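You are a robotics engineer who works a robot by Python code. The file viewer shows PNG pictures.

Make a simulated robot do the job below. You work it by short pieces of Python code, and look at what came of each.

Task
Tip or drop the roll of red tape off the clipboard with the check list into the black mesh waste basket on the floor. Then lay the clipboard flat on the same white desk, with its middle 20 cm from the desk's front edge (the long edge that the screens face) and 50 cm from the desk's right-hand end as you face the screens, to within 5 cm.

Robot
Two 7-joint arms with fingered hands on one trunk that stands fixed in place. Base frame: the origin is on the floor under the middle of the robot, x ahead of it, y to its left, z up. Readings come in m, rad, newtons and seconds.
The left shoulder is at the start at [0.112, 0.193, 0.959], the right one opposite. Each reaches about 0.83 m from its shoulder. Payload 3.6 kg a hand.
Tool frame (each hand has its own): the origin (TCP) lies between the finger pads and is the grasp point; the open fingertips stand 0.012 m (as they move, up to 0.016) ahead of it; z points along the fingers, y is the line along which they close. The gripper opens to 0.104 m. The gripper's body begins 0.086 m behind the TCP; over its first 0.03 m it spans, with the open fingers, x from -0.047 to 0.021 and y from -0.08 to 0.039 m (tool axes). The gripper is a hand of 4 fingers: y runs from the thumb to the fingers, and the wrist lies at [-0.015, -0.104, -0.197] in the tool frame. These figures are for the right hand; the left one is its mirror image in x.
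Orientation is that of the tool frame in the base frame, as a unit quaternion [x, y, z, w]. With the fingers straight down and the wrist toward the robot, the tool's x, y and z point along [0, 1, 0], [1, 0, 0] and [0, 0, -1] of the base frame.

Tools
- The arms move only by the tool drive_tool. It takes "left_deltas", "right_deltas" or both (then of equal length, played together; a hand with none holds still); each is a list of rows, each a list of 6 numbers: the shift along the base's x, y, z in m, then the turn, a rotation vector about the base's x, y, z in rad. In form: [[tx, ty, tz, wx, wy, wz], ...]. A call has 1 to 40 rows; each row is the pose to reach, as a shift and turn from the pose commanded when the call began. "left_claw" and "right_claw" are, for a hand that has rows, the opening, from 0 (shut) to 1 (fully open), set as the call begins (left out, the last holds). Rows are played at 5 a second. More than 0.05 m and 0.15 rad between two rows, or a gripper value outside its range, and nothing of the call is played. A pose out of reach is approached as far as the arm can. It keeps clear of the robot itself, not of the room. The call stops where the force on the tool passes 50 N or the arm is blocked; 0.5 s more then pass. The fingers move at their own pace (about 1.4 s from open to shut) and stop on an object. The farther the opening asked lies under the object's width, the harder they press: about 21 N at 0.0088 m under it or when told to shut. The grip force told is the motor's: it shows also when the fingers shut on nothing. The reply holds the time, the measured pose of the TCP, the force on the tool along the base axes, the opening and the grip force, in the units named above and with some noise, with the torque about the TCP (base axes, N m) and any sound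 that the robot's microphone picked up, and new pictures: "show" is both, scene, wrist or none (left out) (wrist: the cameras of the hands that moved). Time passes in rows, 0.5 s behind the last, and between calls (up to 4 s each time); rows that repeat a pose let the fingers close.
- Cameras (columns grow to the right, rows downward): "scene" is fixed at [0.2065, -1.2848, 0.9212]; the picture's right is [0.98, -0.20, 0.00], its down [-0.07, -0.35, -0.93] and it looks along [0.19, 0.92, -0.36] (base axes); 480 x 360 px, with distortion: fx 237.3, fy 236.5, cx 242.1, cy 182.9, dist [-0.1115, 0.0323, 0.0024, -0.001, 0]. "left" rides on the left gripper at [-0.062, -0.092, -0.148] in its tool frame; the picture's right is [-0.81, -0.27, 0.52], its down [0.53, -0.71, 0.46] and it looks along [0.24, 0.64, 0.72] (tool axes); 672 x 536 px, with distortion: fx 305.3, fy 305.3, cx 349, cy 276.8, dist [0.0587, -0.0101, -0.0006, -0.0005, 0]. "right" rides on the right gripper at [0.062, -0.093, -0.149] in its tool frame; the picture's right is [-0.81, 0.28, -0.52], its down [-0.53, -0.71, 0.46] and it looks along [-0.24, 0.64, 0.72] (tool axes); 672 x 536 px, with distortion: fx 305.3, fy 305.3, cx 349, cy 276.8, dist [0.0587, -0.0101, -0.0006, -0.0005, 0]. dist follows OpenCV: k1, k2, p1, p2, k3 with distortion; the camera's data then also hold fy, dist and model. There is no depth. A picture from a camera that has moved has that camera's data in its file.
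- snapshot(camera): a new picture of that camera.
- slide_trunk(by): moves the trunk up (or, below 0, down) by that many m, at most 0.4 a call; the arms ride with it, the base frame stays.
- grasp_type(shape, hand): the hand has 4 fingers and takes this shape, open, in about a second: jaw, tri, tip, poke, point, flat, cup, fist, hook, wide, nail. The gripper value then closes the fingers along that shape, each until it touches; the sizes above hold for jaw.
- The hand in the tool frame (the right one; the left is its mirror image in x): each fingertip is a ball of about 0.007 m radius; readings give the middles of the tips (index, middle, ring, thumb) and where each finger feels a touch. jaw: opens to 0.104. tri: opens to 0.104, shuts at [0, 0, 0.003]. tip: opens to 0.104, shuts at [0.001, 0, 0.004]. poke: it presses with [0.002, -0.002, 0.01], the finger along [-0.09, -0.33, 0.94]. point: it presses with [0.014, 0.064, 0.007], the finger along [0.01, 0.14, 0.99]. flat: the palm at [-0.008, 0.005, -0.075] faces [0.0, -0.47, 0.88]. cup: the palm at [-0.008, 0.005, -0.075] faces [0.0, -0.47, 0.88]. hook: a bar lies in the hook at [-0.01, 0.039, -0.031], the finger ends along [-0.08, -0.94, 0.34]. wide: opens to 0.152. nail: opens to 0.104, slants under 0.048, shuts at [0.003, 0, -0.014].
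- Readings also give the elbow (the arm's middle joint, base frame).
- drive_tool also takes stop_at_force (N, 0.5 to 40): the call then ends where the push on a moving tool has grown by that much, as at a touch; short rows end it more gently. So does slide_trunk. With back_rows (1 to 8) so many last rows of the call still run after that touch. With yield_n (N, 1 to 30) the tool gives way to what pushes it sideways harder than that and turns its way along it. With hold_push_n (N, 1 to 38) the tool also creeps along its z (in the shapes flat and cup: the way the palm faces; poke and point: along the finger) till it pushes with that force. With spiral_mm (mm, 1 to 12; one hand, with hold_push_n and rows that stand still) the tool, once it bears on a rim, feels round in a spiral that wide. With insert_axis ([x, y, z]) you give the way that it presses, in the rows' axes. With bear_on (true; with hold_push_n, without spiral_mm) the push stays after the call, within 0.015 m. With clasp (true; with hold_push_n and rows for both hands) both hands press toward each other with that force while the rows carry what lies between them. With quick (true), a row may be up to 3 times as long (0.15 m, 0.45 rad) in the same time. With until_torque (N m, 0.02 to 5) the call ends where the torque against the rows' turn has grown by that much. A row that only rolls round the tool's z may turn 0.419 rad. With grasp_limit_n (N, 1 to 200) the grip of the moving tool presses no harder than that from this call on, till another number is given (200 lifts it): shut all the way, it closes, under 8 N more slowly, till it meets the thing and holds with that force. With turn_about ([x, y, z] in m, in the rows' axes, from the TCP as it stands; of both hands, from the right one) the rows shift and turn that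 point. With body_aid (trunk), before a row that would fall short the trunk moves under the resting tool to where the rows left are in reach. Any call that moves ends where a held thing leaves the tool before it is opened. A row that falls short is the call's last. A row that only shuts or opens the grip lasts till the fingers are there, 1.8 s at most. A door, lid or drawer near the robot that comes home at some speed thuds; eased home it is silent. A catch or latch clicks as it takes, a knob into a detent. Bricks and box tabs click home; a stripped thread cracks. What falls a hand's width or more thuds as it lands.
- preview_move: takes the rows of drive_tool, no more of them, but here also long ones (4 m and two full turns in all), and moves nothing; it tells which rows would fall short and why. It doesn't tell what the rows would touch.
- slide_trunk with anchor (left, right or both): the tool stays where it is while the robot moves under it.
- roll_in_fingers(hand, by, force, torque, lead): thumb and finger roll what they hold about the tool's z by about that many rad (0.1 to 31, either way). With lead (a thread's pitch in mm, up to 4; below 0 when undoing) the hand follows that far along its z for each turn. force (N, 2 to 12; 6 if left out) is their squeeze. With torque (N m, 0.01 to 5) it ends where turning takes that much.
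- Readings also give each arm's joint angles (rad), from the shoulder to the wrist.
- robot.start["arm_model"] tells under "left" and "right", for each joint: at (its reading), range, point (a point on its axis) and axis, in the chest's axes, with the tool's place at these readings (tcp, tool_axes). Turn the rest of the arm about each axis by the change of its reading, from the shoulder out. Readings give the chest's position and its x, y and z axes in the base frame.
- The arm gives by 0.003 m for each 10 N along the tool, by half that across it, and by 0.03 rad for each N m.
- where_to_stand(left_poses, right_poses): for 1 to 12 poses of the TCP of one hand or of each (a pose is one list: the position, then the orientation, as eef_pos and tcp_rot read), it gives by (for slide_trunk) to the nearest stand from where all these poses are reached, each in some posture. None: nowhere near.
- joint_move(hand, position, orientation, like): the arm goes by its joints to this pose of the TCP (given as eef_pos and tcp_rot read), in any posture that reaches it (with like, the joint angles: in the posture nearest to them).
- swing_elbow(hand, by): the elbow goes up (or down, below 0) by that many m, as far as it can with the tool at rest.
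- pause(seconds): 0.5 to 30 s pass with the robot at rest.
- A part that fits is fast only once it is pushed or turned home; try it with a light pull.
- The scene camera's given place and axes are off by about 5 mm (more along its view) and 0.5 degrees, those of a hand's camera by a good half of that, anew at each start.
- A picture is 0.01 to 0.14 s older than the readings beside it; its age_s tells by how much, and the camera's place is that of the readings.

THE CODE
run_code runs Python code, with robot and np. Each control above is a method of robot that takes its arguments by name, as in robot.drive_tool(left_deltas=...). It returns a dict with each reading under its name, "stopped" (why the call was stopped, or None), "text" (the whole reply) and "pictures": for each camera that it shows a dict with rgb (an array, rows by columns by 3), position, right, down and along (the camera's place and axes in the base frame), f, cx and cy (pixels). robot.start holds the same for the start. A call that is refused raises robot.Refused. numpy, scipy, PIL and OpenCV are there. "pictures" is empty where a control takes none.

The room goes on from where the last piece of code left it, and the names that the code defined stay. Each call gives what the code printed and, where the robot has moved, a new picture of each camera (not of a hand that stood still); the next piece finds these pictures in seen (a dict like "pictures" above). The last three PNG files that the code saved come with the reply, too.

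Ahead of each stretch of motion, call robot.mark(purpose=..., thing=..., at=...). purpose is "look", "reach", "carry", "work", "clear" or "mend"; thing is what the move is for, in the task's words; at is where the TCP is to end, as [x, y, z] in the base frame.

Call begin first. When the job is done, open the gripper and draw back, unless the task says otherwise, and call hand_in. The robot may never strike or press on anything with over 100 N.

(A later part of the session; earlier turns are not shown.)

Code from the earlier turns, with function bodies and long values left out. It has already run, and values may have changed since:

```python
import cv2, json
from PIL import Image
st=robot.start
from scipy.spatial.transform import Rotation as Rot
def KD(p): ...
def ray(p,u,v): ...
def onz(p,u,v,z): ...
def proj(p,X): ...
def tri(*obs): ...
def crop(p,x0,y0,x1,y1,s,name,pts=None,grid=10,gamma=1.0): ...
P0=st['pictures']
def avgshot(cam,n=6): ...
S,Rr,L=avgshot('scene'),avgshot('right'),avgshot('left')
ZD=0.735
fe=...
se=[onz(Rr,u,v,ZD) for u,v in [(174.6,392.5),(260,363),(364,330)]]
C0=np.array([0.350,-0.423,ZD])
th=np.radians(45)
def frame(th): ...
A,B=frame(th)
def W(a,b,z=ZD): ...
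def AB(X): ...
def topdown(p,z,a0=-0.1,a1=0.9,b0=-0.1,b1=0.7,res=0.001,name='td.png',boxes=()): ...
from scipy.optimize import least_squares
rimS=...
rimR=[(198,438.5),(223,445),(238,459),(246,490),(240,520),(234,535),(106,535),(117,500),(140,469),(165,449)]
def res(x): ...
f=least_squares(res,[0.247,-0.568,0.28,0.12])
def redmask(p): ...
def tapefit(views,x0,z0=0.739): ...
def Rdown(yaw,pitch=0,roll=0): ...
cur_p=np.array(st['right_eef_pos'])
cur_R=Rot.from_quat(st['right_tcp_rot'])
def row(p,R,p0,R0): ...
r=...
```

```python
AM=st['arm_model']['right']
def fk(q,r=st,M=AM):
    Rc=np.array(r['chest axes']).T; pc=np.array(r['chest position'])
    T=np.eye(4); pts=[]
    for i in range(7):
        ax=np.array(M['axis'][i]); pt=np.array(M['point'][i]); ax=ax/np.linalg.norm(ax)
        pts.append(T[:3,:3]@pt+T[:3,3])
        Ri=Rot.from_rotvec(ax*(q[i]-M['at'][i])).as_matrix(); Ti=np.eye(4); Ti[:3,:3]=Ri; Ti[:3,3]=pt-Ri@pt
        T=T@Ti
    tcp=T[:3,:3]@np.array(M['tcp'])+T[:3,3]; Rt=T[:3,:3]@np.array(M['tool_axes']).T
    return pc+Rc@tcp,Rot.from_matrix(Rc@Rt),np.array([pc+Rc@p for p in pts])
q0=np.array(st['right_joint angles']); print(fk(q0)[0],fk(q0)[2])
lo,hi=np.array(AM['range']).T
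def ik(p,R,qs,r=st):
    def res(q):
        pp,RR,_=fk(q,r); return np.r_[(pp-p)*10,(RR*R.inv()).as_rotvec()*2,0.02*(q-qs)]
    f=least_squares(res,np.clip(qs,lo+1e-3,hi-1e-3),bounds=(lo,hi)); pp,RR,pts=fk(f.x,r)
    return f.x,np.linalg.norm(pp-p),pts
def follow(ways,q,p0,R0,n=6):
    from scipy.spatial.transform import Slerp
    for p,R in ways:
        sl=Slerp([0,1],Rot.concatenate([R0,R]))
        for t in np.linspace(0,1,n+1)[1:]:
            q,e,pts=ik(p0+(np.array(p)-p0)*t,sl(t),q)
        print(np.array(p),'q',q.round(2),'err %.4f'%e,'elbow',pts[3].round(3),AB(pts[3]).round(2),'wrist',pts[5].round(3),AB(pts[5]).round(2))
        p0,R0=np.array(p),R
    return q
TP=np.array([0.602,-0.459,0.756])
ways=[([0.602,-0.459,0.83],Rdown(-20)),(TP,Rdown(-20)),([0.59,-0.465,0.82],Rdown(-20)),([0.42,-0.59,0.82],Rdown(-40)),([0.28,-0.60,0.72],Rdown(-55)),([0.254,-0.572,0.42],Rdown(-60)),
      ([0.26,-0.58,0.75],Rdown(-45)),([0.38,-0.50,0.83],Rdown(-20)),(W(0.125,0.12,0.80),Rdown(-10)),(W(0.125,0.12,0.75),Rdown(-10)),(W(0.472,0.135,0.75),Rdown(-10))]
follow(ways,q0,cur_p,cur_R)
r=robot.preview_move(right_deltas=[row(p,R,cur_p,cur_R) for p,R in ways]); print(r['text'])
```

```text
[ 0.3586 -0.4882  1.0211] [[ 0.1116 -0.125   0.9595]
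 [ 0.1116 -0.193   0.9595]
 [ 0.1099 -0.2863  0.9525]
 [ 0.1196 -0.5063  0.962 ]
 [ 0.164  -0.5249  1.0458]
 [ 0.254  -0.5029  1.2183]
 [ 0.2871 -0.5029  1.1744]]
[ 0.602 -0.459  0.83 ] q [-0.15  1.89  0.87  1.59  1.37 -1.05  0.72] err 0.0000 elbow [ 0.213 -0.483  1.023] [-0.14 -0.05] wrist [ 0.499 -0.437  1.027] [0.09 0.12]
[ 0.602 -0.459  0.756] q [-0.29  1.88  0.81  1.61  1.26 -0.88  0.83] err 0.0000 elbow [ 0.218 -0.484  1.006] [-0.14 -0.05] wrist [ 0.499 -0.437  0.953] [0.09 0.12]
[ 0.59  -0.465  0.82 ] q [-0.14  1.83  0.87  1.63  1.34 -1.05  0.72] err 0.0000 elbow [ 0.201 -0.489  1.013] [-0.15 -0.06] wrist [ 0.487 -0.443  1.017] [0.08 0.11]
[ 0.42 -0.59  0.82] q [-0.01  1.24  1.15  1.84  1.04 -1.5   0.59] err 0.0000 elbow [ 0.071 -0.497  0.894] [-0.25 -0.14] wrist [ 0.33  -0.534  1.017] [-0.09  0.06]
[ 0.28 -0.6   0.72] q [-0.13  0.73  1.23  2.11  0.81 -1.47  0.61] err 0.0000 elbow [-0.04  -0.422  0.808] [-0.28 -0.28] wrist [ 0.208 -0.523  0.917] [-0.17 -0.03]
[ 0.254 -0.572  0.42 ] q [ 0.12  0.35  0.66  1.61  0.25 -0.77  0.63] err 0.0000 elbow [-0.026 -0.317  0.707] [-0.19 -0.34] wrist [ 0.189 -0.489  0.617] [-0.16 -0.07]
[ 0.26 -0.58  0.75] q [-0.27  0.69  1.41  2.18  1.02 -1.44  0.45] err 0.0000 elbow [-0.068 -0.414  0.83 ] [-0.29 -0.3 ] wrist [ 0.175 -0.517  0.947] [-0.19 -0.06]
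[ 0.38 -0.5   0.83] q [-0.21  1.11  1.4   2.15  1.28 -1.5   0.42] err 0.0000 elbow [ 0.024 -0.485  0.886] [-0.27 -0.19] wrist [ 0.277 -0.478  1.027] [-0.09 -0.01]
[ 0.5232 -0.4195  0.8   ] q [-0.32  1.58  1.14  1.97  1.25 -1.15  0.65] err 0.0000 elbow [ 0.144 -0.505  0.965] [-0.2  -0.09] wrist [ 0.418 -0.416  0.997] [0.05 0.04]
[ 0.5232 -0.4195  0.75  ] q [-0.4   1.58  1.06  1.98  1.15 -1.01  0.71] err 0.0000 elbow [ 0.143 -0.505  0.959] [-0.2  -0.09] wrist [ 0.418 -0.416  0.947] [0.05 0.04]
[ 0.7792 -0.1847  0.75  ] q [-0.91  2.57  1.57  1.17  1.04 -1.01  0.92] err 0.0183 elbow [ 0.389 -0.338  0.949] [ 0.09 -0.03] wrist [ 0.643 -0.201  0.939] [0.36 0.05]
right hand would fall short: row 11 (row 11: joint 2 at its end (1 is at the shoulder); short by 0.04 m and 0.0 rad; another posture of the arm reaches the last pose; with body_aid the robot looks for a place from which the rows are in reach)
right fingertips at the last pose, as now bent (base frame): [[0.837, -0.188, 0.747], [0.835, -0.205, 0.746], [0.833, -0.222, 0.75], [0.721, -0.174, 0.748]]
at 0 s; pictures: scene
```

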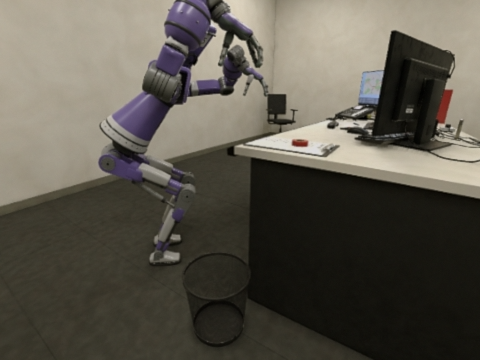

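```python
base=ways[:6]
import itertools
for yaw,(da,db),mid in itertools.product((-30,-10,10,25),((-0.03,-0.05),(-0.05,-0.08)),(0,1)):
    w=base+([([0.26,-0.58,0.75],Rdown(-45)),([0.38,-0.50,0.83],Rdown(yaw))] if mid==0 else [([0.26,-0.57,0.70],Rdown(-60)),([0.31,-0.53,0.80],Rdown(-50))])+[(W(0.153+da,0.173+db,0.80),Rdown(yaw)),(W(0.153+da,0.173+db,0.75),Rdown(yaw)),(W(0.5+da,0.187+db,0.75),Rdown(yaw))]
    r=robot.preview_move(right_deltas=[row(p,R,cur_p,cur_R) for p,R in w]); print(yaw,da,db,mid,r['text'].split('\n')[0][:170])
```

```text
-30 -0.03 -0.05 0 right hand would fall short: row 11 (row 11: joint 2 at its end (1 is at the shoulder); short by 0.063 m and 0.0 rad; another posture of the arm reaches the last pose; wi
-30 -0.03 -0.05 1 right hand would fall short: row 11 (row 11: joint 2 at its end (1 is at the shoulder); short by 0.065 m and 0.0 rad; another posture of the arm reaches the last pose; wi
-30 -0.05 -0.08 0 right hand would fall short: row 11 (row 11: joint 2 at its end (1 is at the shoulder); short by 0.037 m and 0.0 rad; another posture of the arm reaches the last pose; wi
-30 -0.05 -0.08 1 right hand would fall short: row 11 (row 11: joint 2 at its end (1 is at the shoulder); short by 0.037 m and 0.0 rad; another posture of the arm reaches the last pose; wi
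-10 -0.03 -0.05 0 right hand would fall short: row 11 (row 11: joint 2 at its end (1 is at the shoulder); short by 0.038 m and 0.0 rad; another posture of the arm reaches the last pose; wi
-10 -0.03 -0.05 1 right hand would fall short: row 11 (row 11: joint 2 at its end (1 is at the shoulder); short by 0.04 m and 0.0 rad; another posture of the arm reaches the last pose; wit
-10 -0.05 -0.08 0 right hand would fall short: row 11 (row 11: joint 2 at its end (1 is at the shoulder); short by 0.01 m and 0.0 rad; another posture of the arm reaches the last pose; wit
-10 -0.05 -0.08 1 right hand would fall short: row 11 (row 11: joint 2 at its end (1 is at the shoulder); short by 0.011 m and 0.0 rad; another posture of the arm reaches the last pose; wi
10 -0.03 -0.05 0 right hand would fall short: row 11 (row 11: joint 2 at its end (1 is at the shoulder); short by 0.029 m and 0.0 rad; another posture of the arm reaches the last pose; wi
10 -0.03 -0.05 1 right hand would fall short: row 11 (row 11: joint 2 at its end (1 is at the shoulder); short by 0.03 m and 0.0 rad; another posture of the arm reaches the last pose; wit
10 -0.05 -0.08 0 every row is in reach
10 -0.05 -0.08 1 every row is in reach
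25 -0.03 -0.05 0 right hand would fall short: row 11 (row 11: joint 2 at its end (1 is at the shoulder); short by 0.034 m and 0.0 rad; another posture of the arm reaches the last pose; wi
25 -0.03 -0.05 1 right hand would fall short: row 11 (row 11: joint 2 at its end (1 is at the shoulder); short by 0.033 m and 0.0 rad; another posture of the arm reaches the last pose; wi
25 -0.05 -0.08 0 every row is in reach
25 -0.05 -0.08 1 every row is in reach
at 0 s; pictures: scene
```

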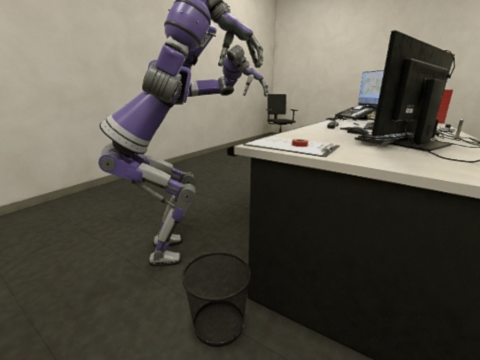

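```python
from scipy.interpolate import CubicSpline, PchipInterpolator
from scipy.spatial.transform import Slerp
CMD={'p':cur_p.copy(),'R':cur_R}
def path(ways,step=0.04,rstep=0.11,p0=None,R0=None,ease=0.6):
    p0=CMD['p'] if p0 is None else p0; R0=CMD['R'] if R0 is None else R0
    P=np.array([p0]+[w[0] for w in ways],float); RV=np.array([[0,0,0]]+[(w[1]*R0.inv()).as_rotvec() for w in ways])
    d=np.maximum(np.linalg.norm(np.diff(P,axis=0),axis=1)/step,np.linalg.norm(np.diff(RV,axis=0),axis=1)/rstep)
    s=np.r_[0,np.cumsum(d)]
    fp=PchipInterpolator(s,P); fr=PchipInterpolator(s,RV)
    ss=np.linspace(0,s[-1],400); pp=fp(ss); rr=fr(ss)
    ln=np.r_[0,np.cumsum(np.maximum(np.linalg.norm(np.diff(pp,axis=0),axis=1)/step,np.linalg.norm(np.diff(rr,axis=0),axis=1)/rstep))]
    tot=ln[-1]; ramp=min(3,max(1,int(np.sqrt(tot)))); n=int(np.ceil(tot+ramp))
    v=np.minimum(1,np.minimum(np.arange(1,n+1),np.arange(n,0,-1))/(ramp+1)); u=np.cumsum(v)/v.sum()*tot
    sq=np.interp(u,ln,ss)
    return [list(map(float,np.r_[fp(x)-p0,fr(x)])) for x in sq]
def show(r):
    for k in ('stopped','time','right_eef_pos','right_tcp_rot','right_contact_force','right_wrist_torque','right_finger_gap','right_finger_force','right_fingertips','right_joint angles','right_elbow'): print(k,r.get(k))
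    print([l for l in r['text'].split('\n') if not l.startswith(('left_','right_','chest','time','trunk')) or 'touch' in l])
def go(ways,step=0.04,rstep=0.11,**kw):
    global last
    rows=path(ways,step,rstep)
    r=robot.drive_tool(right_deltas=rows,**kw); last=r
    if r['stopped'] or kw.get('hold_push_n'): CMD['p']=np.array(r['right_eef_pos']); CMD['R']=Rot.from_quat(r['right_tcp_rot'])
    else: CMD['p']=np.array(ways[-1][0],float); CMD['R']=ways[-1][1]
    print(len(rows),'rows'); show(r); return r
Rg=Rdown(-20)
TAPE=np.array([0.602,-0.459])
off=Rg.apply([0.005,0,0])   # roll's middle between index and middle finger
G=np.r_[TAPE+off[:2],0.756]
robot.mark(purpose='reach',thing='roll of red tape',at=list(map(float,G)))
r=go([([0.545,-0.463,0.905],Rdown(-15)),(G+[0,0,0.06],Rg)],right_claw=0.85)
```

```text
11 rows
stopped None
time 2.8
right_eef_pos [0.6019, -0.4528, 0.817]
right_tcp_rot [0.818, 0.575, -0.003, 0.0]
right_contact_force [0.4, -0.1, 0.3]
right_wrist_torque [0.03, -0.02, 0.02]
right_finger_gap 0.0895
right_finger_force 0.1
right_fingertips [[0.0059, 0.0514, 0.0031], [-0.011, 0.0511, 0.0047], [-0.0272, 0.0521, -0.0002], [0.0, -0.0521, 0.0027]]
right_joint angles [-0.168, 1.89, 0.853, 1.609, 1.347, -1.023, 0.752]
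right_elbow [0.2159, -0.4815, 1.0228]
["right joints allow a turn about the tool's z of: [1.92, -1.571]"]
at 3 s; pictures: scene, right
```

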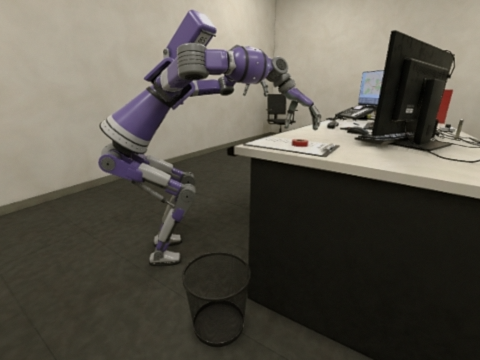

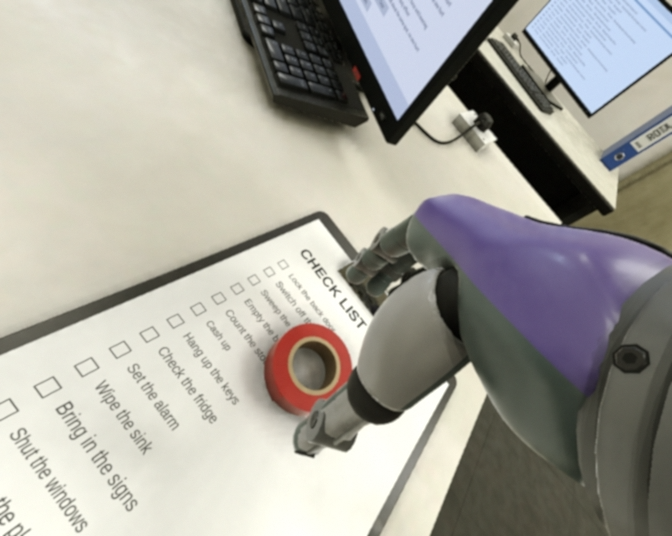

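```python
R1=avgshot('right')
crop(R1,240,190,420,430,5,'a.png')
topdown(R1,0.739,a0=-0.05,a1=0.6,b0=-0.05,b1=0.55,res=0.0006,name='b.png')
topdown(Rr,0.739,a0=-0.05,a1=0.6,b0=-0.05,b1=0.55,res=0.0006,name='c.png')
print('tape top',tri((R1,313.5,365),(Rr,293.5,256),(S,299.6,139.6)))
print('paper far left',tri((R1,319,218.5),(Rr,322.3,211.2)))
```

```text
tape top (array([ 0.5991, -0.4581,  0.7592]), [0.0006946304486413892, 0.0017883734776122826, 0.0012943862230812692])
paper far left (array([ 0.7543, -0.4635,  0.7449]), [0.00046558051243515805, 0.00046558051243508953])
at 3 s; pictures: a.png, b.png, c.png
```

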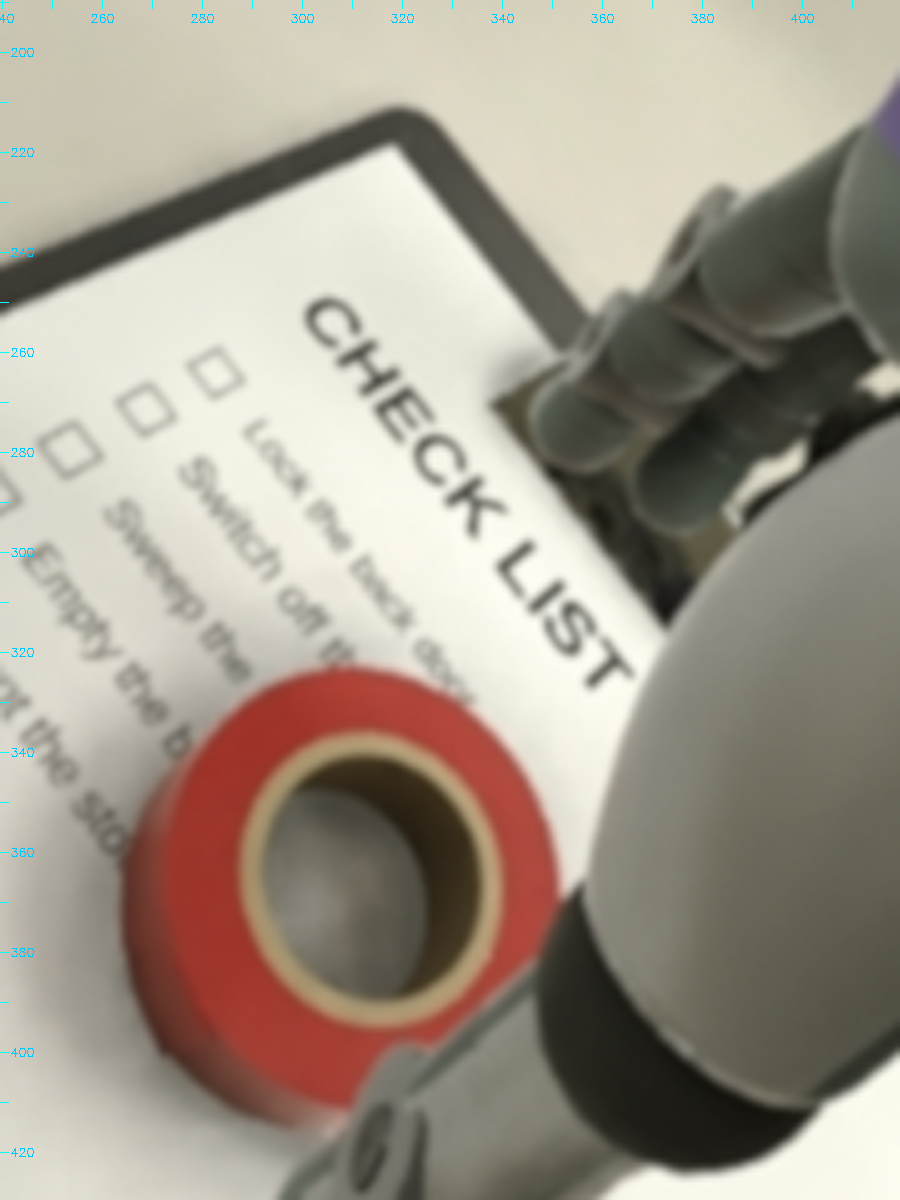

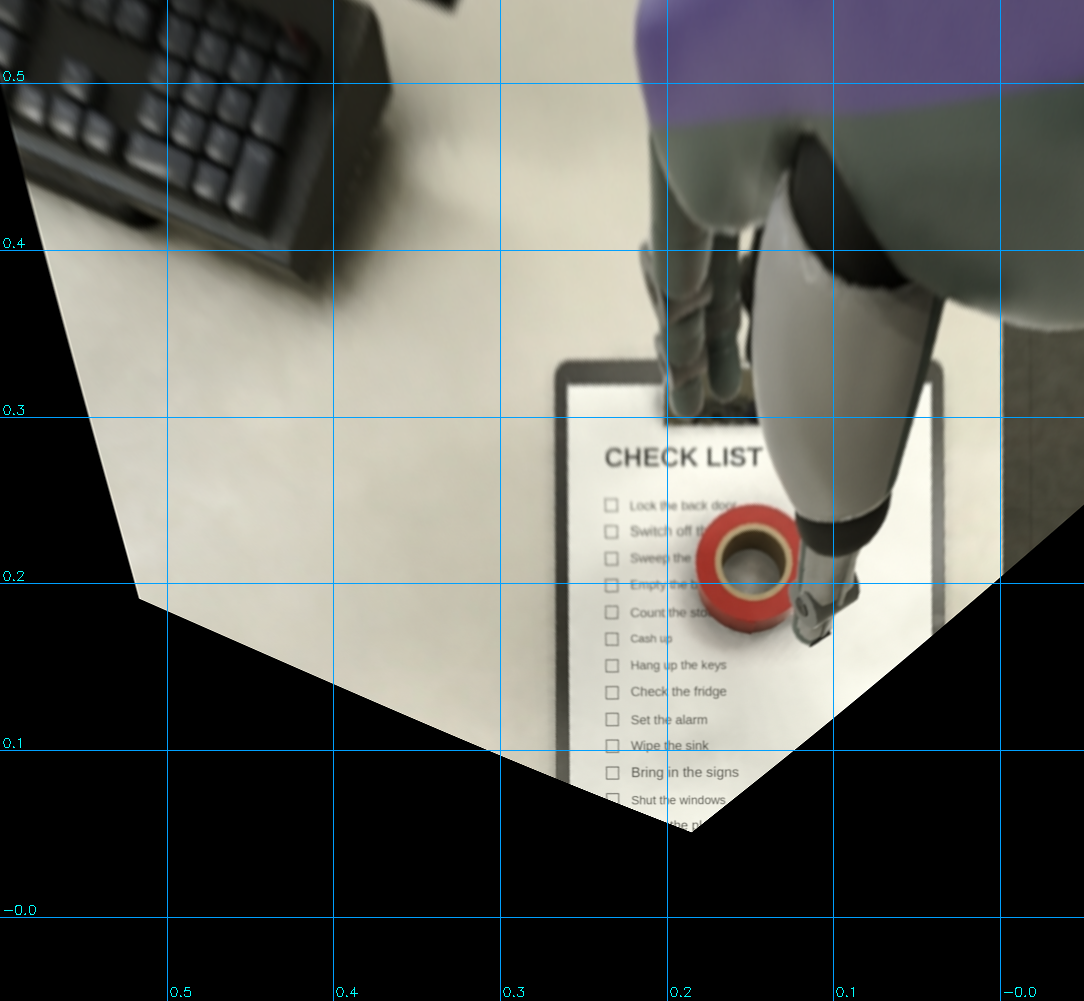

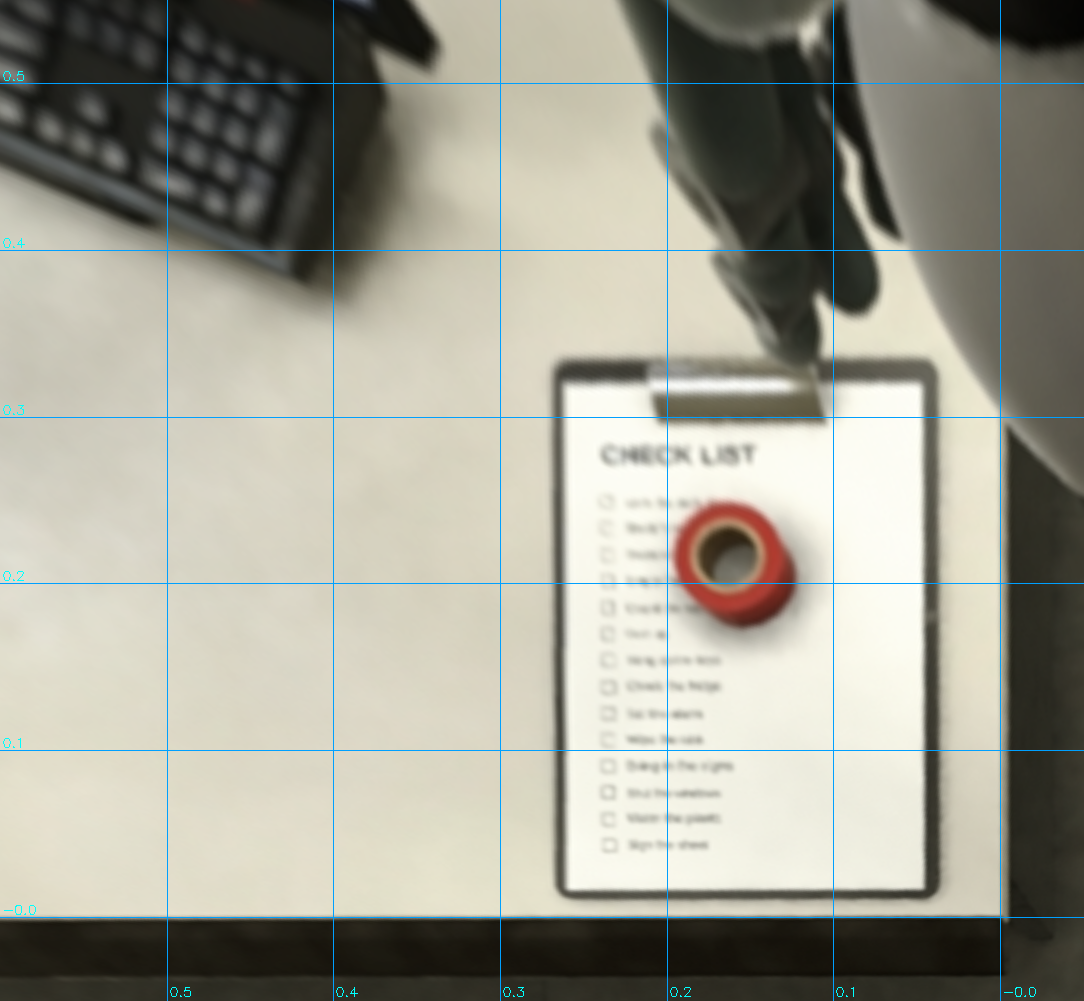

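```python
TAPE=np.array([0.5993,-0.458]); G=np.r_[TAPE+off[:2],0.7552]
robot.mark(purpose='reach',thing='roll of red tape',at=list(map(float,G)))
r=go([(G,Rg)],step=0.022)
if r['stopped'] is None and abs(r['right_contact_force'][2])<8:
    r=robot.drive_tool(right_deltas=[[0]*6],right_claw=0,grasp_limit_n=12); show(r)
```

```text
4 rows
stopped None
time 4.0
right_eef_pos [0.6001, -0.4535, 0.7555]
right_tcp_rot [0.818, 0.575, -0.003, 0.0]
right_contact_force [0.4, -0.4, 0.5]
right_wrist_torque [0.0, -0.02, 0.02]
right_finger_gap 0.0895
right_finger_force 0.2
right_fingertips [[0.0064, 0.052, 0.0041], [-0.011, 0.0511, 0.0047], [-0.0272, 0.0521, -0.0002], [0.0, -0.0521, 0.0027]]
right_joint angles [-0.265, 1.883, 0.792, 1.63, 1.258, -0.883, 0.845]
right_elbow [0.2195, -0.4826, 1.0076]
['right_touch: [[0.0042, 0.0454, -0.0024], -, -, -]', "right joints allow a turn about the tool's z of: [2.094, -1.571]"]
stopped None
time 6.5
right_eef_pos [0.6004, -0.4534, 0.7555]
right_tcp_rot [0.818, 0.575, -0.003, 0.0]
right_contact_force [-0.3, -0.2, -0.8]
right_wrist_torque [0.0, 0.01, -0.01]
right_finger_gap 0.0393
right_finger_force 11.9
right_fingertips [[0.006, 0.0358, 0.0047], [-0.0105, 0.0179, 0.0025], [-0.0276, 0.0305, -0.001], [0.0008, -0.0136, -0.0003]]
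right_joint angles [-0.265, 1.883, 0.792, 1.63, 1.258, -0.883, 0.845]
right_elbow [0.2201, -0.4816, 1.0084]
["right joints allow a turn about the tool's z of: [2.094, -1.571]"]
at 6 s; pictures: scene, right
```

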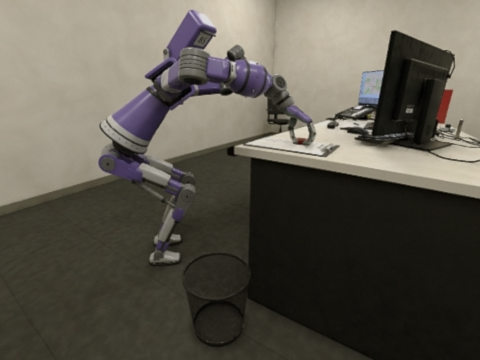

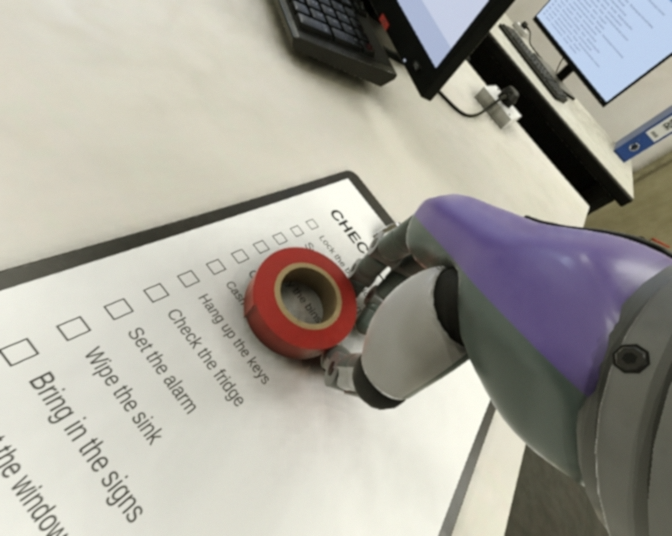

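```python
R2=avgshot('right'); S2=avgshot('scene')
def tipsW(r): return np.array(r['right_eef_pos'])+Rot.from_quat(r['right_tcp_rot']).apply(r['right_fingertips'])
print(r['text'])
tw=tipsW(r); print(tw)
crop(R2,220,190,440,430,5,'a.png',pts=proj(R2,tw))
crop(S2,270,110,345,165,16,'b.png',pts=proj(S2,tw))
X=tri((R2,307.5,296),(S2,300,138.5)); print(X, onz(R2,307.5,296,0.759))
Rn=Rot.from_quat(r['right_tcp_rot']); pn=np.array(r['right_eef_pos'])
print('tool', Rn.inv().apply(onz(R2,307.5,296,0.759)-pn), 'was', Rn.inv().apply(np.r_[TAPE,0.759]-pn))
topdown(R2,0.739,a0=-0.05,a1=0.45,b0=-0.05,b1=0.45,res=0.0005,name='c.png');
```

```text
time: 6.5
left_eef_pos: [0.54, -0.0127, 0.9312]
left_tcp_rot: [0.707, 0.707, 0.0, 0.0]
left_contact_force: [0.3, 0.9, -0.4]
left_mean force: [-0.11, -0.08, 0.05]
left_wrist_torque: [-0.03, -0.02, 0.02]
left_finger_gap: 0.1037
left_finger_force: 0.0
left_shape: jaw
left_fingertips: [[-0.0046, 0.0583, 0.0032], [0.0115, 0.0591, 0.0041], [0.0279, 0.0605, -0.0002], [0.0001, -0.0592, 0.0023]]
left_joint angles: [2.292, 0.262, -1.026, 1.831, 1.023, -2.011, 1.274]
left_elbow: [0.4177, 0.2472, 0.9812]
right_eef_pos: [0.6004, -0.4534, 0.7555]
right_tcp_rot: [0.818, 0.575, -0.003, 0.0]
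right_contact_force: [-0.3, -0.2, -0.8]
right_mean force: [0.05, -0.18, 0.04]
right_wrist_torque: [0.0, 0.01, -0.01]
right_finger_gap: 0.0393
right_finger_force: 11.9
right_shape: jaw
right_fingertips: [[0.006, 0.0358, 0.0047], [-0.0105, 0.0179, 0.0025], [-0.0276, 0.0305, -0.001], [0.0008, -0.0136, -0.0003]]
right_joint angles: [-0.265, 1.883, 0.792, 1.63, 1.258, -0.883, 0.845]
right_elbow: [0.2201, -0.4816, 1.0084]
right joints allow a turn about the tool's z of: [2.094, -1.571]
trunk travel left (down, up): [-0.189, 0.348]
chest position: [0.0963, -0.0004, 0.9722]
chest axes: [[0.7648, 0.0, -0.6443], [0.0, 1.0, 0.0], [0.6443, 0.0, 0.7648]]
[[ 0.6361 -0.4599  0.7506]
 [ 0.6137 -0.4693  0.753 ]
 [ 0.6198 -0.4897  0.7565]
 [ 0.5879 -0.448   0.7558]]
(array([ 0.6169, -0.4252,  0.757 ]), [0.0018346400563096878, 0.0018346400563095477]) [ 0.6177 -0.4252  0.759 ]
tool [ 0.0323  0.0068 -0.0037] was [-0.0047  0.0005 -0.0035]
at 6 s; pictures: a.png, b.png, c.png
```

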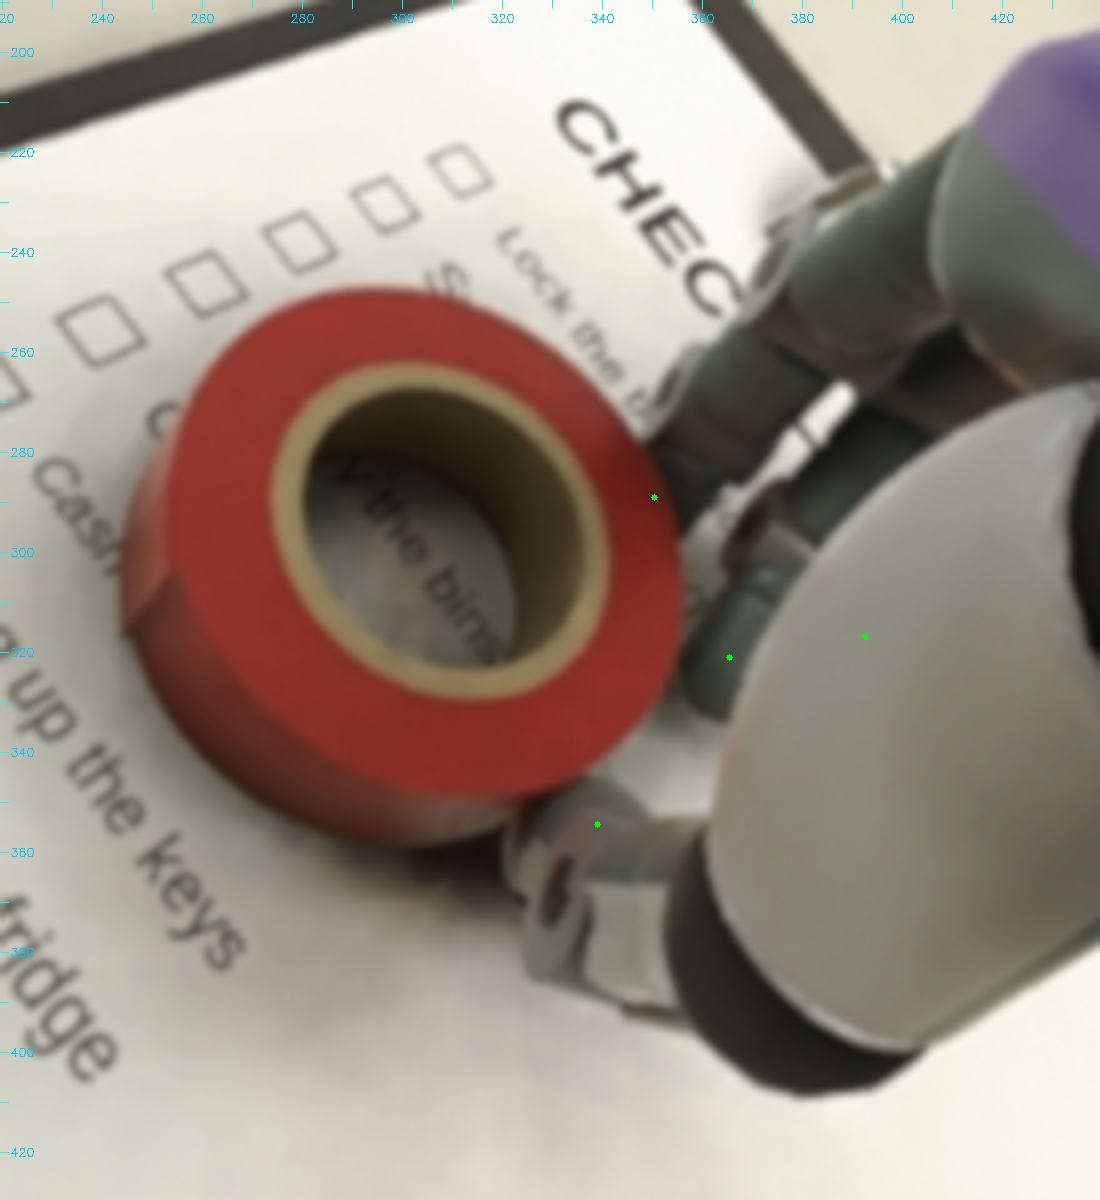

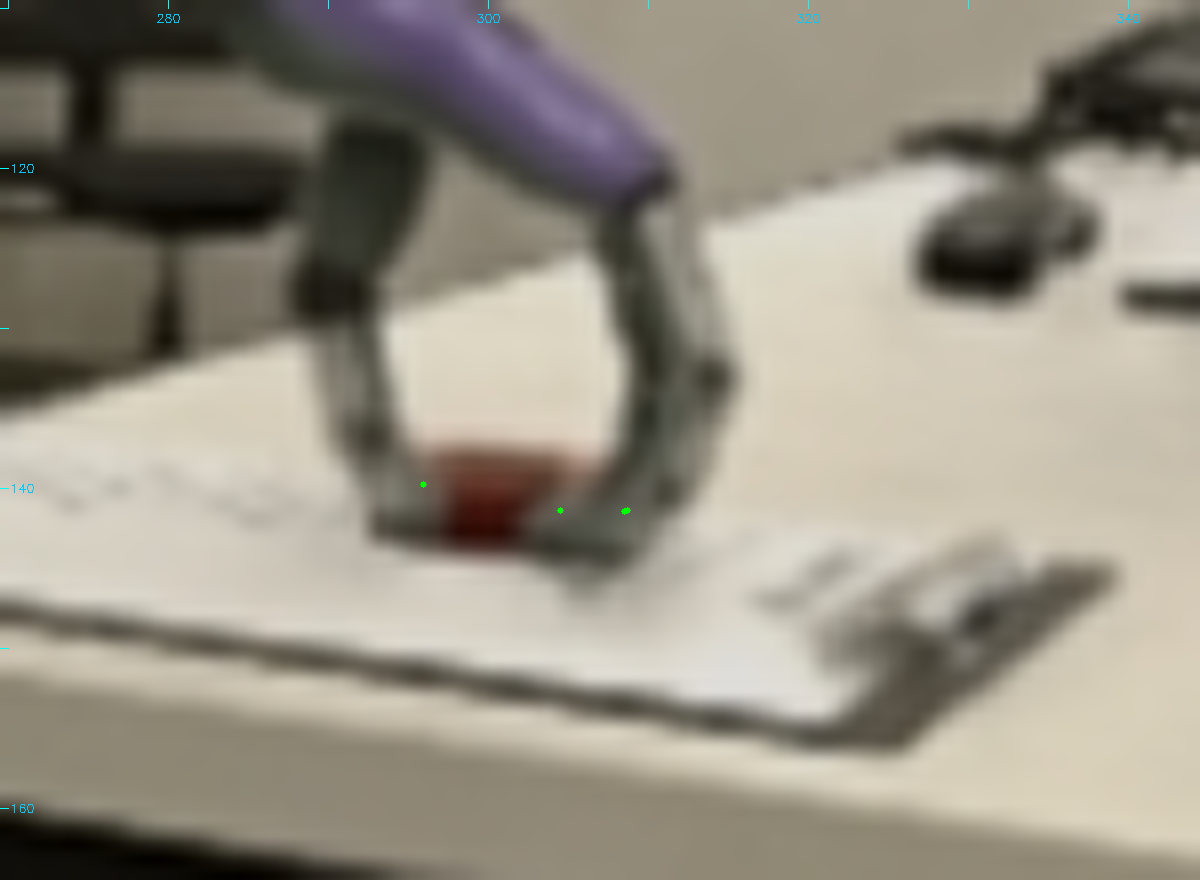

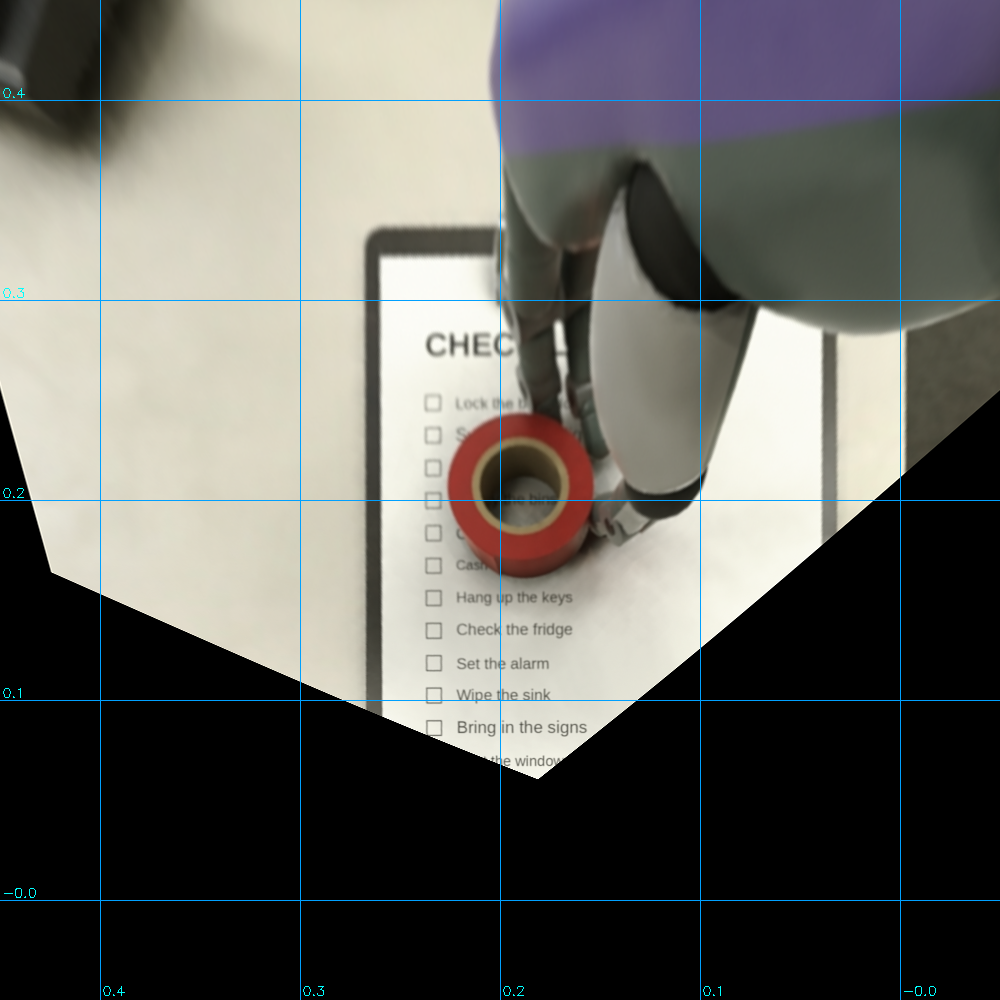

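```python
def shift(pa,pb,z,box,res=0.0004):
    ims=[topdown(p,z,*box,res=res,name=None).astype(np.float32).mean(2) for p in (pa,pb)]
    ims=[cv2.GaussianBlur(i,(0,0),2.0)-cv2.GaussianBlur(i,(0,0),8) for i in ims]
    m=16; t=ims[0][m:-m,m:-m]; c=cv2.matchTemplate(ims[1],t,cv2.TM_CCOEFF_NORMED); y,x=np.unravel_index(c.argmax(),c.shape)
    def sub(a,b,c_): return 0.5*(a-c_)/(a-2*b+c_)
    dx=sub(*c[y,x-1:x+2]) if 0<x<2*m else 0; dy=sub(*c[y-1:y+2,x]) if 0<y<2*m else 0
    return np.array([-(x+dx-m)*res*1000,-(y+dy-m)*res*1000,c.max()]).round(2)
for z in (0.735,0.738,0.741,0.744):
    print(z,'R1-R2 far',shift(R1,R2,z,(0.2,0.28,0.255,0.345)),'near',shift(R1,R2,z,(0.19,0.27,0.085,0.16)),'R1-R0 far',shift(R1,Rr,z,(0.2,0.28,0.255,0.345)),'near',shift(R1,Rr,z,(0.19,0.27,0.085,0.16)))
# roll's top outer rim in R2
rim2=[(253,285),(262,262),(277,250),(295,246.7),(320,253),(340,269),(353,291),(356.3,308),(350,331),(335,345),(315,349.3),(290,343),(268,326),(256,305)]
for z in (0.757,0.760,0.763):
    Q=np.array([onz(R2,u,v,z)[:2] for u,v in rim2]); f=least_squares(lambda x:np.linalg.norm(Q-x[:2],axis=1)-x[2],[0.617,-0.425,0.03]); print(z,f.x,np.std(f.fun))
rim1=[(273,364),(279,341),(293,327),(308,323),(328,328),(343,344),(351,366),(292,407),(279,390)]
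for z in (0.757,0.760,0.763):
    Q=np.array([onz(R1,u,v,z)[:2] for u,v in rim1]); f=least_squares(lambda x:np.linalg.norm(Q-x[:2],axis=1)-x[2],[0.6,-0.458,0.03]); print(z,f.x,np.std(f.fun))
crop(R1,270,220,420,470,4,'a.png',pts=proj(R1,np.array([0.6019,-0.4528,0.817])+Rn.apply([[0.0059,0.0514,0.0031],[-0.011,0.0511,0.0047],[-0.0272,0.0521,-0.0002],[0.0,-0.0521,0.0027]])))
```

```text
0.735 R1-R2 far [0.74 3.74 0.96] near [0.96 0.38 0.93] R1-R0 far [3.43 0.61 0.84] near [4.01 4.46 0.88]
0.738 R1-R2 far [0.36 2.72 0.98] near [0.59 0.21 0.94] R1-R0 far [2.26 0.94 0.86] near [2.89 3.66 0.88]
0.741 R1-R2 far [-0.02  1.61  0.99] near [0.2  0.06 0.95] R1-R0 far [1.12 1.28 0.87] near [1.68 2.86 0.89]
0.744 R1-R2 far [-0.39  0.51  0.99] near [-0.18 -0.13  0.95] R1-R0 far [-0.03  1.63  0.87] near [0.3  2.06 0.87]
0.757 [ 0.6202 -0.4272  0.0326] 0.00018787499098242436
0.76 [ 0.6185 -0.4259  0.032 ] 0.00018404601698140198
0.763 [ 0.6167 -0.4246  0.0313] 0.00018021704298037605
0.757 [ 0.5992 -0.4602  0.0321] 0.0004912546742428764
0.76 [ 0.5983 -0.4588  0.0316] 0.0004841384790563959
0.763 [ 0.5974 -0.4573  0.0312] 0.0004770222838718393
at 6 s; pictures: a.png
```

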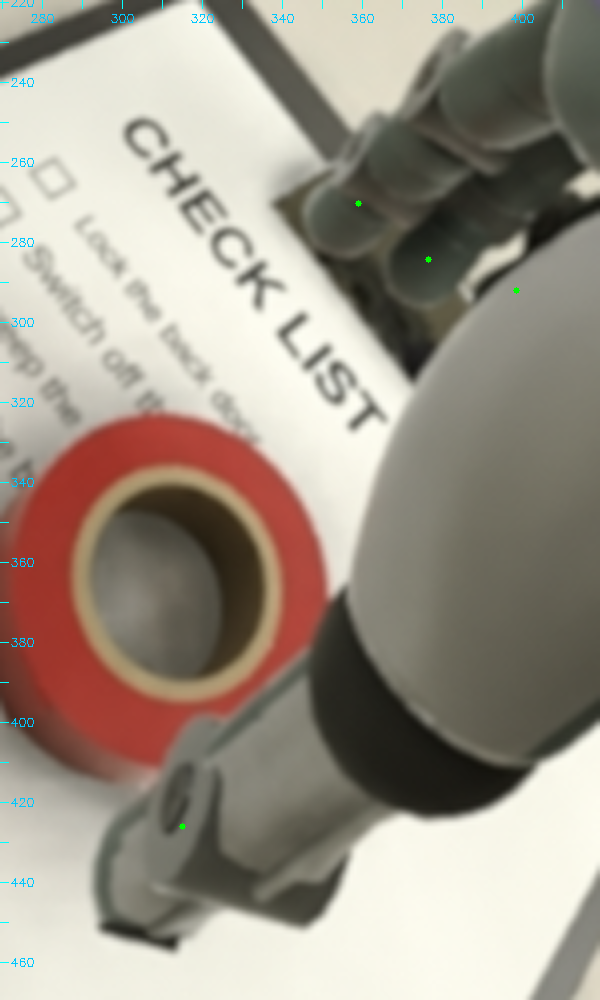

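```python
TAPE=np.array([0.617,-0.4248]); G=np.r_[TAPE+Rg.apply([0.003,0,0])[:2],0.7592]
robot.mark(purpose='mend',thing='roll of red tape',at=list(map(float,G)))
d=G-CMD['p']
rows=[[0,0,0.002,0,0,0],[0,0,0.004,0,0,0],[0,0,0.005,0,0,0]]+[[d[0]*t,d[1]*t,z,0,0,0] for t,z in ((0.1,0.0055),(0.3,0.0055),(0.6,0.005),(0.87,0.0045),(1,d[2]))]
r=robot.drive_tool(right_deltas=[list(map(float,x)) for x in rows],right_claw=0.85); CMD['p']=G.copy(); show(r)
R3=avgshot('right',3)
crop(R3,240,200,440,470,4,'a.png',pts=proj(R3,np.vstack([tipsW(r),np.r_[TAPE,0.763]])))
```

```text
stopped None
time 8.5
right_eef_pos [0.62, -0.4217, 0.7587]
right_tcp_rot [0.818, 0.575, -0.003, 0.0]
right_contact_force [0.3, 0.1, 0.2]
right_wrist_torque [-0.02, -0.01, -0.03]
right_finger_gap 0.0884
right_finger_force 0.1
right_fingertips [[0.0062, 0.0507, 0.0045], [-0.0108, 0.052, 0.004], [-0.0276, 0.0519, 0.0007], [-0.0006, -0.0517, 0.0027]]
right_joint angles [-0.293, 1.979, 0.798, 1.63, 1.253, -0.885, 0.948]
right_elbow [0.2407, -0.4701, 1.0215]
["right joints allow a turn about the tool's z of: [1.92, -1.571]"]
at 9 s; pictures: scene, right, a.png
```

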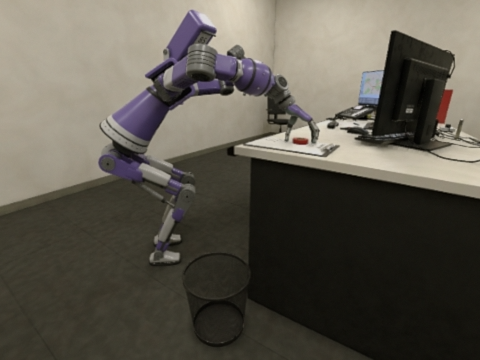

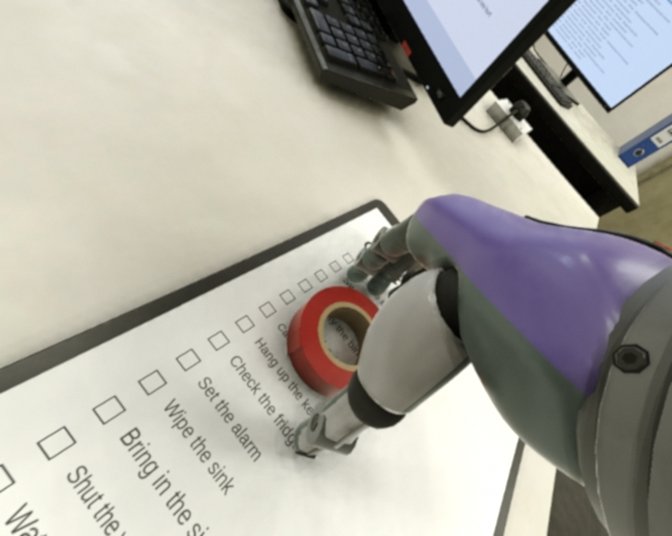

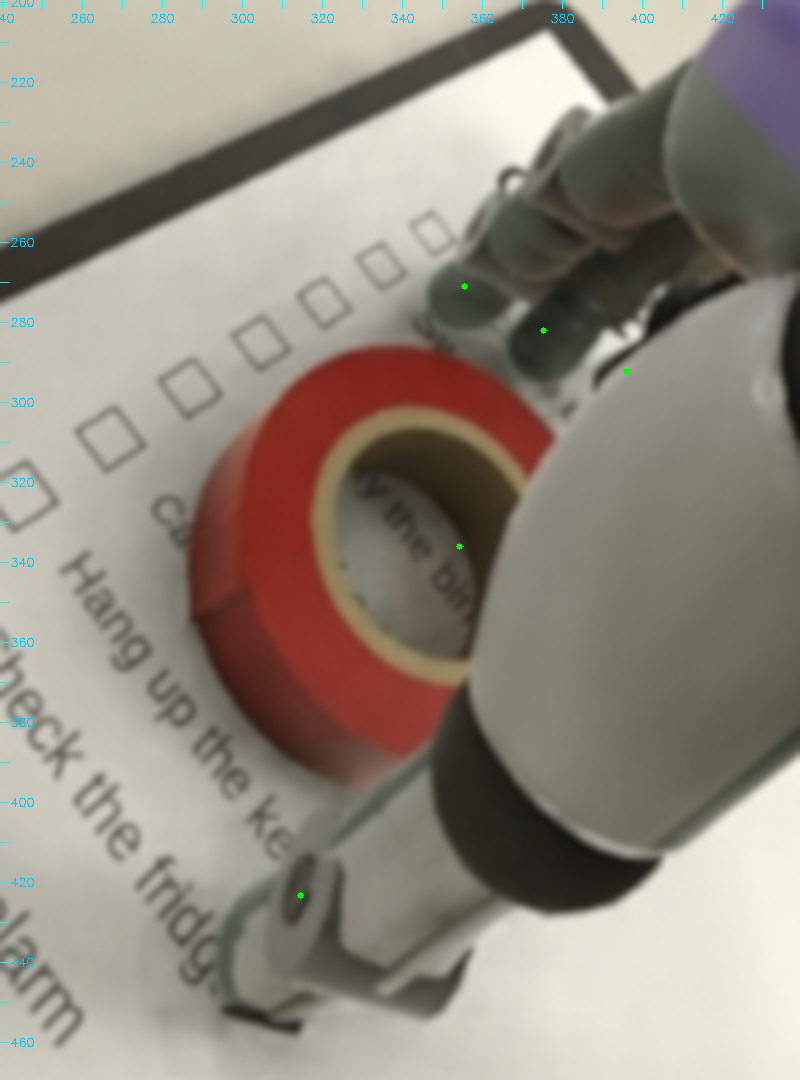

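```python
rim3=[(299.5,330),(304,308),(318,291),(338,285.7),(360,292),(377,307),(340,388),(320,373),(305,352)]
Q=np.array([onz(R3,u,v,0.763)[:2] for u,v in rim3]); f=least_squares(lambda x:np.linalg.norm(Q-x[:2],axis=1)-0.0313,TAPE); 
tt=Rg.inv().apply(np.r_[f.x,0.763]-np.array(r['right_eef_pos'])); print(f.x,tt)
dx=float(np.clip(tt[0]+0.003,-0.004,0.004)); d=Rg.apply([dx,float(np.clip(tt[1],-0.003,0.003)),0])
G=CMD['p']+d
robot.mark(purpose='reach',thing='roll of red tape',at=list(map(float,G)))
r=robot.drive_tool(right_deltas=[[float(d[0]),float(d[1]),0,0,0,0]]*4,right_claw=0.055/0.104,grasp_limit_n=7); CMD['p']=G.copy(); show(r)
```

```text
[ 0.6178 -0.4217] [-0.0007 -0.0021 -0.0043]
stopped None
time 9.8
right_eef_pos [0.6171, -0.4193, 0.759]
right_tcp_rot [0.818, 0.575, -0.003, 0.0]
right_contact_force [0.5, 0.1, 0.6]
right_wrist_torque [0.0, 0.03, -0.02]
right_finger_gap 0.057
right_finger_force 6.0
right_fingertips [[0.0061, 0.0357, 0.0044], [-0.0112, 0.0355, 0.0037], [-0.0281, 0.0331, 0.0012], [-0.0002, -0.0357, 0.0032]]
right_joint angles [-0.29, 1.976, 0.796, 1.642, 1.244, -0.888, 0.958]
right_elbow [0.2392, -0.4698, 1.0176]
['right_touch: [[0.003, 0.0302, 0.0038], [-0.0104, 0.0298, 0.0036], -, [-0.0004, -0.0291, 0.0032]]', "right joints allow a turn about the tool's z of: [1.92, -1.745]"]
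at 10 s; pictures: scene, right
```

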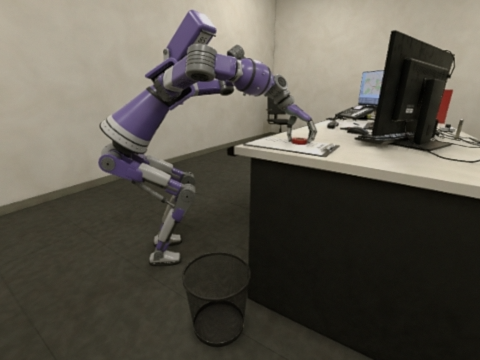

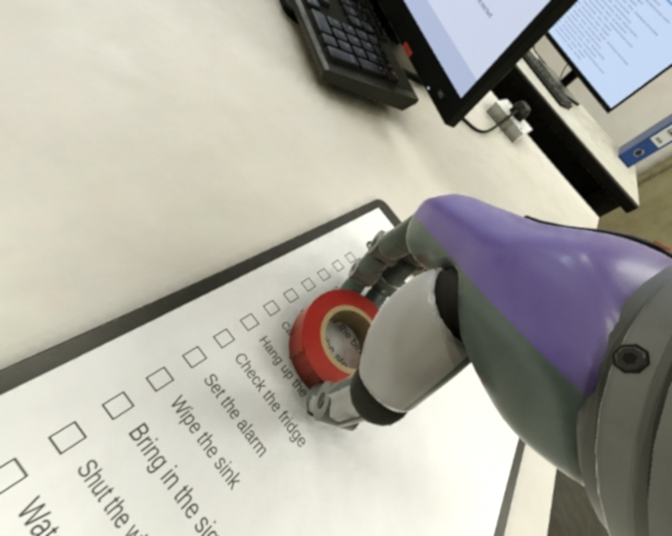

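```python
robot.mark(purpose='carry',thing='roll of red tape',at=[0.254,-0.57,0.40])
r=go([(G+[-0.003,-0.003,0.025],Rg),(G+[-0.03,-0.025,0.05],Rdown(-22))],step=0.02)
```

```text
5 rows
stopped None
time 11.3
right_eef_pos [0.5864, -0.4437, 0.809]
right_tcp_rot [0.828, 0.561, 0.003, -0.002]
right_contact_force [0.0, 0.0, -0.5]
right_wrist_torque [0.01, -0.02, 0.01]
right_finger_gap 0.0562
right_finger_force 2.2
right_fingertips [[0.0067, 0.0355, 0.0044], [-0.0116, 0.0342, 0.0041], [-0.0278, 0.0295, 0.0007], [0.0005, -0.0363, 0.0021]]
right_joint angles [-0.113, 1.845, 0.806, 1.714, 1.281, -1.051, 0.859]
right_elbow [0.2005, -0.4864, 1.0152]
['right_touch: [[0.0025, 0.03, 0.004], [-0.0106, 0.0283, 0.0046], -, [-0.001, -0.0297, 0.004]]', "right joints allow a turn about the tool's z of: [2.094, -1.745]"]
at 11 s; pictures: scene, right
```

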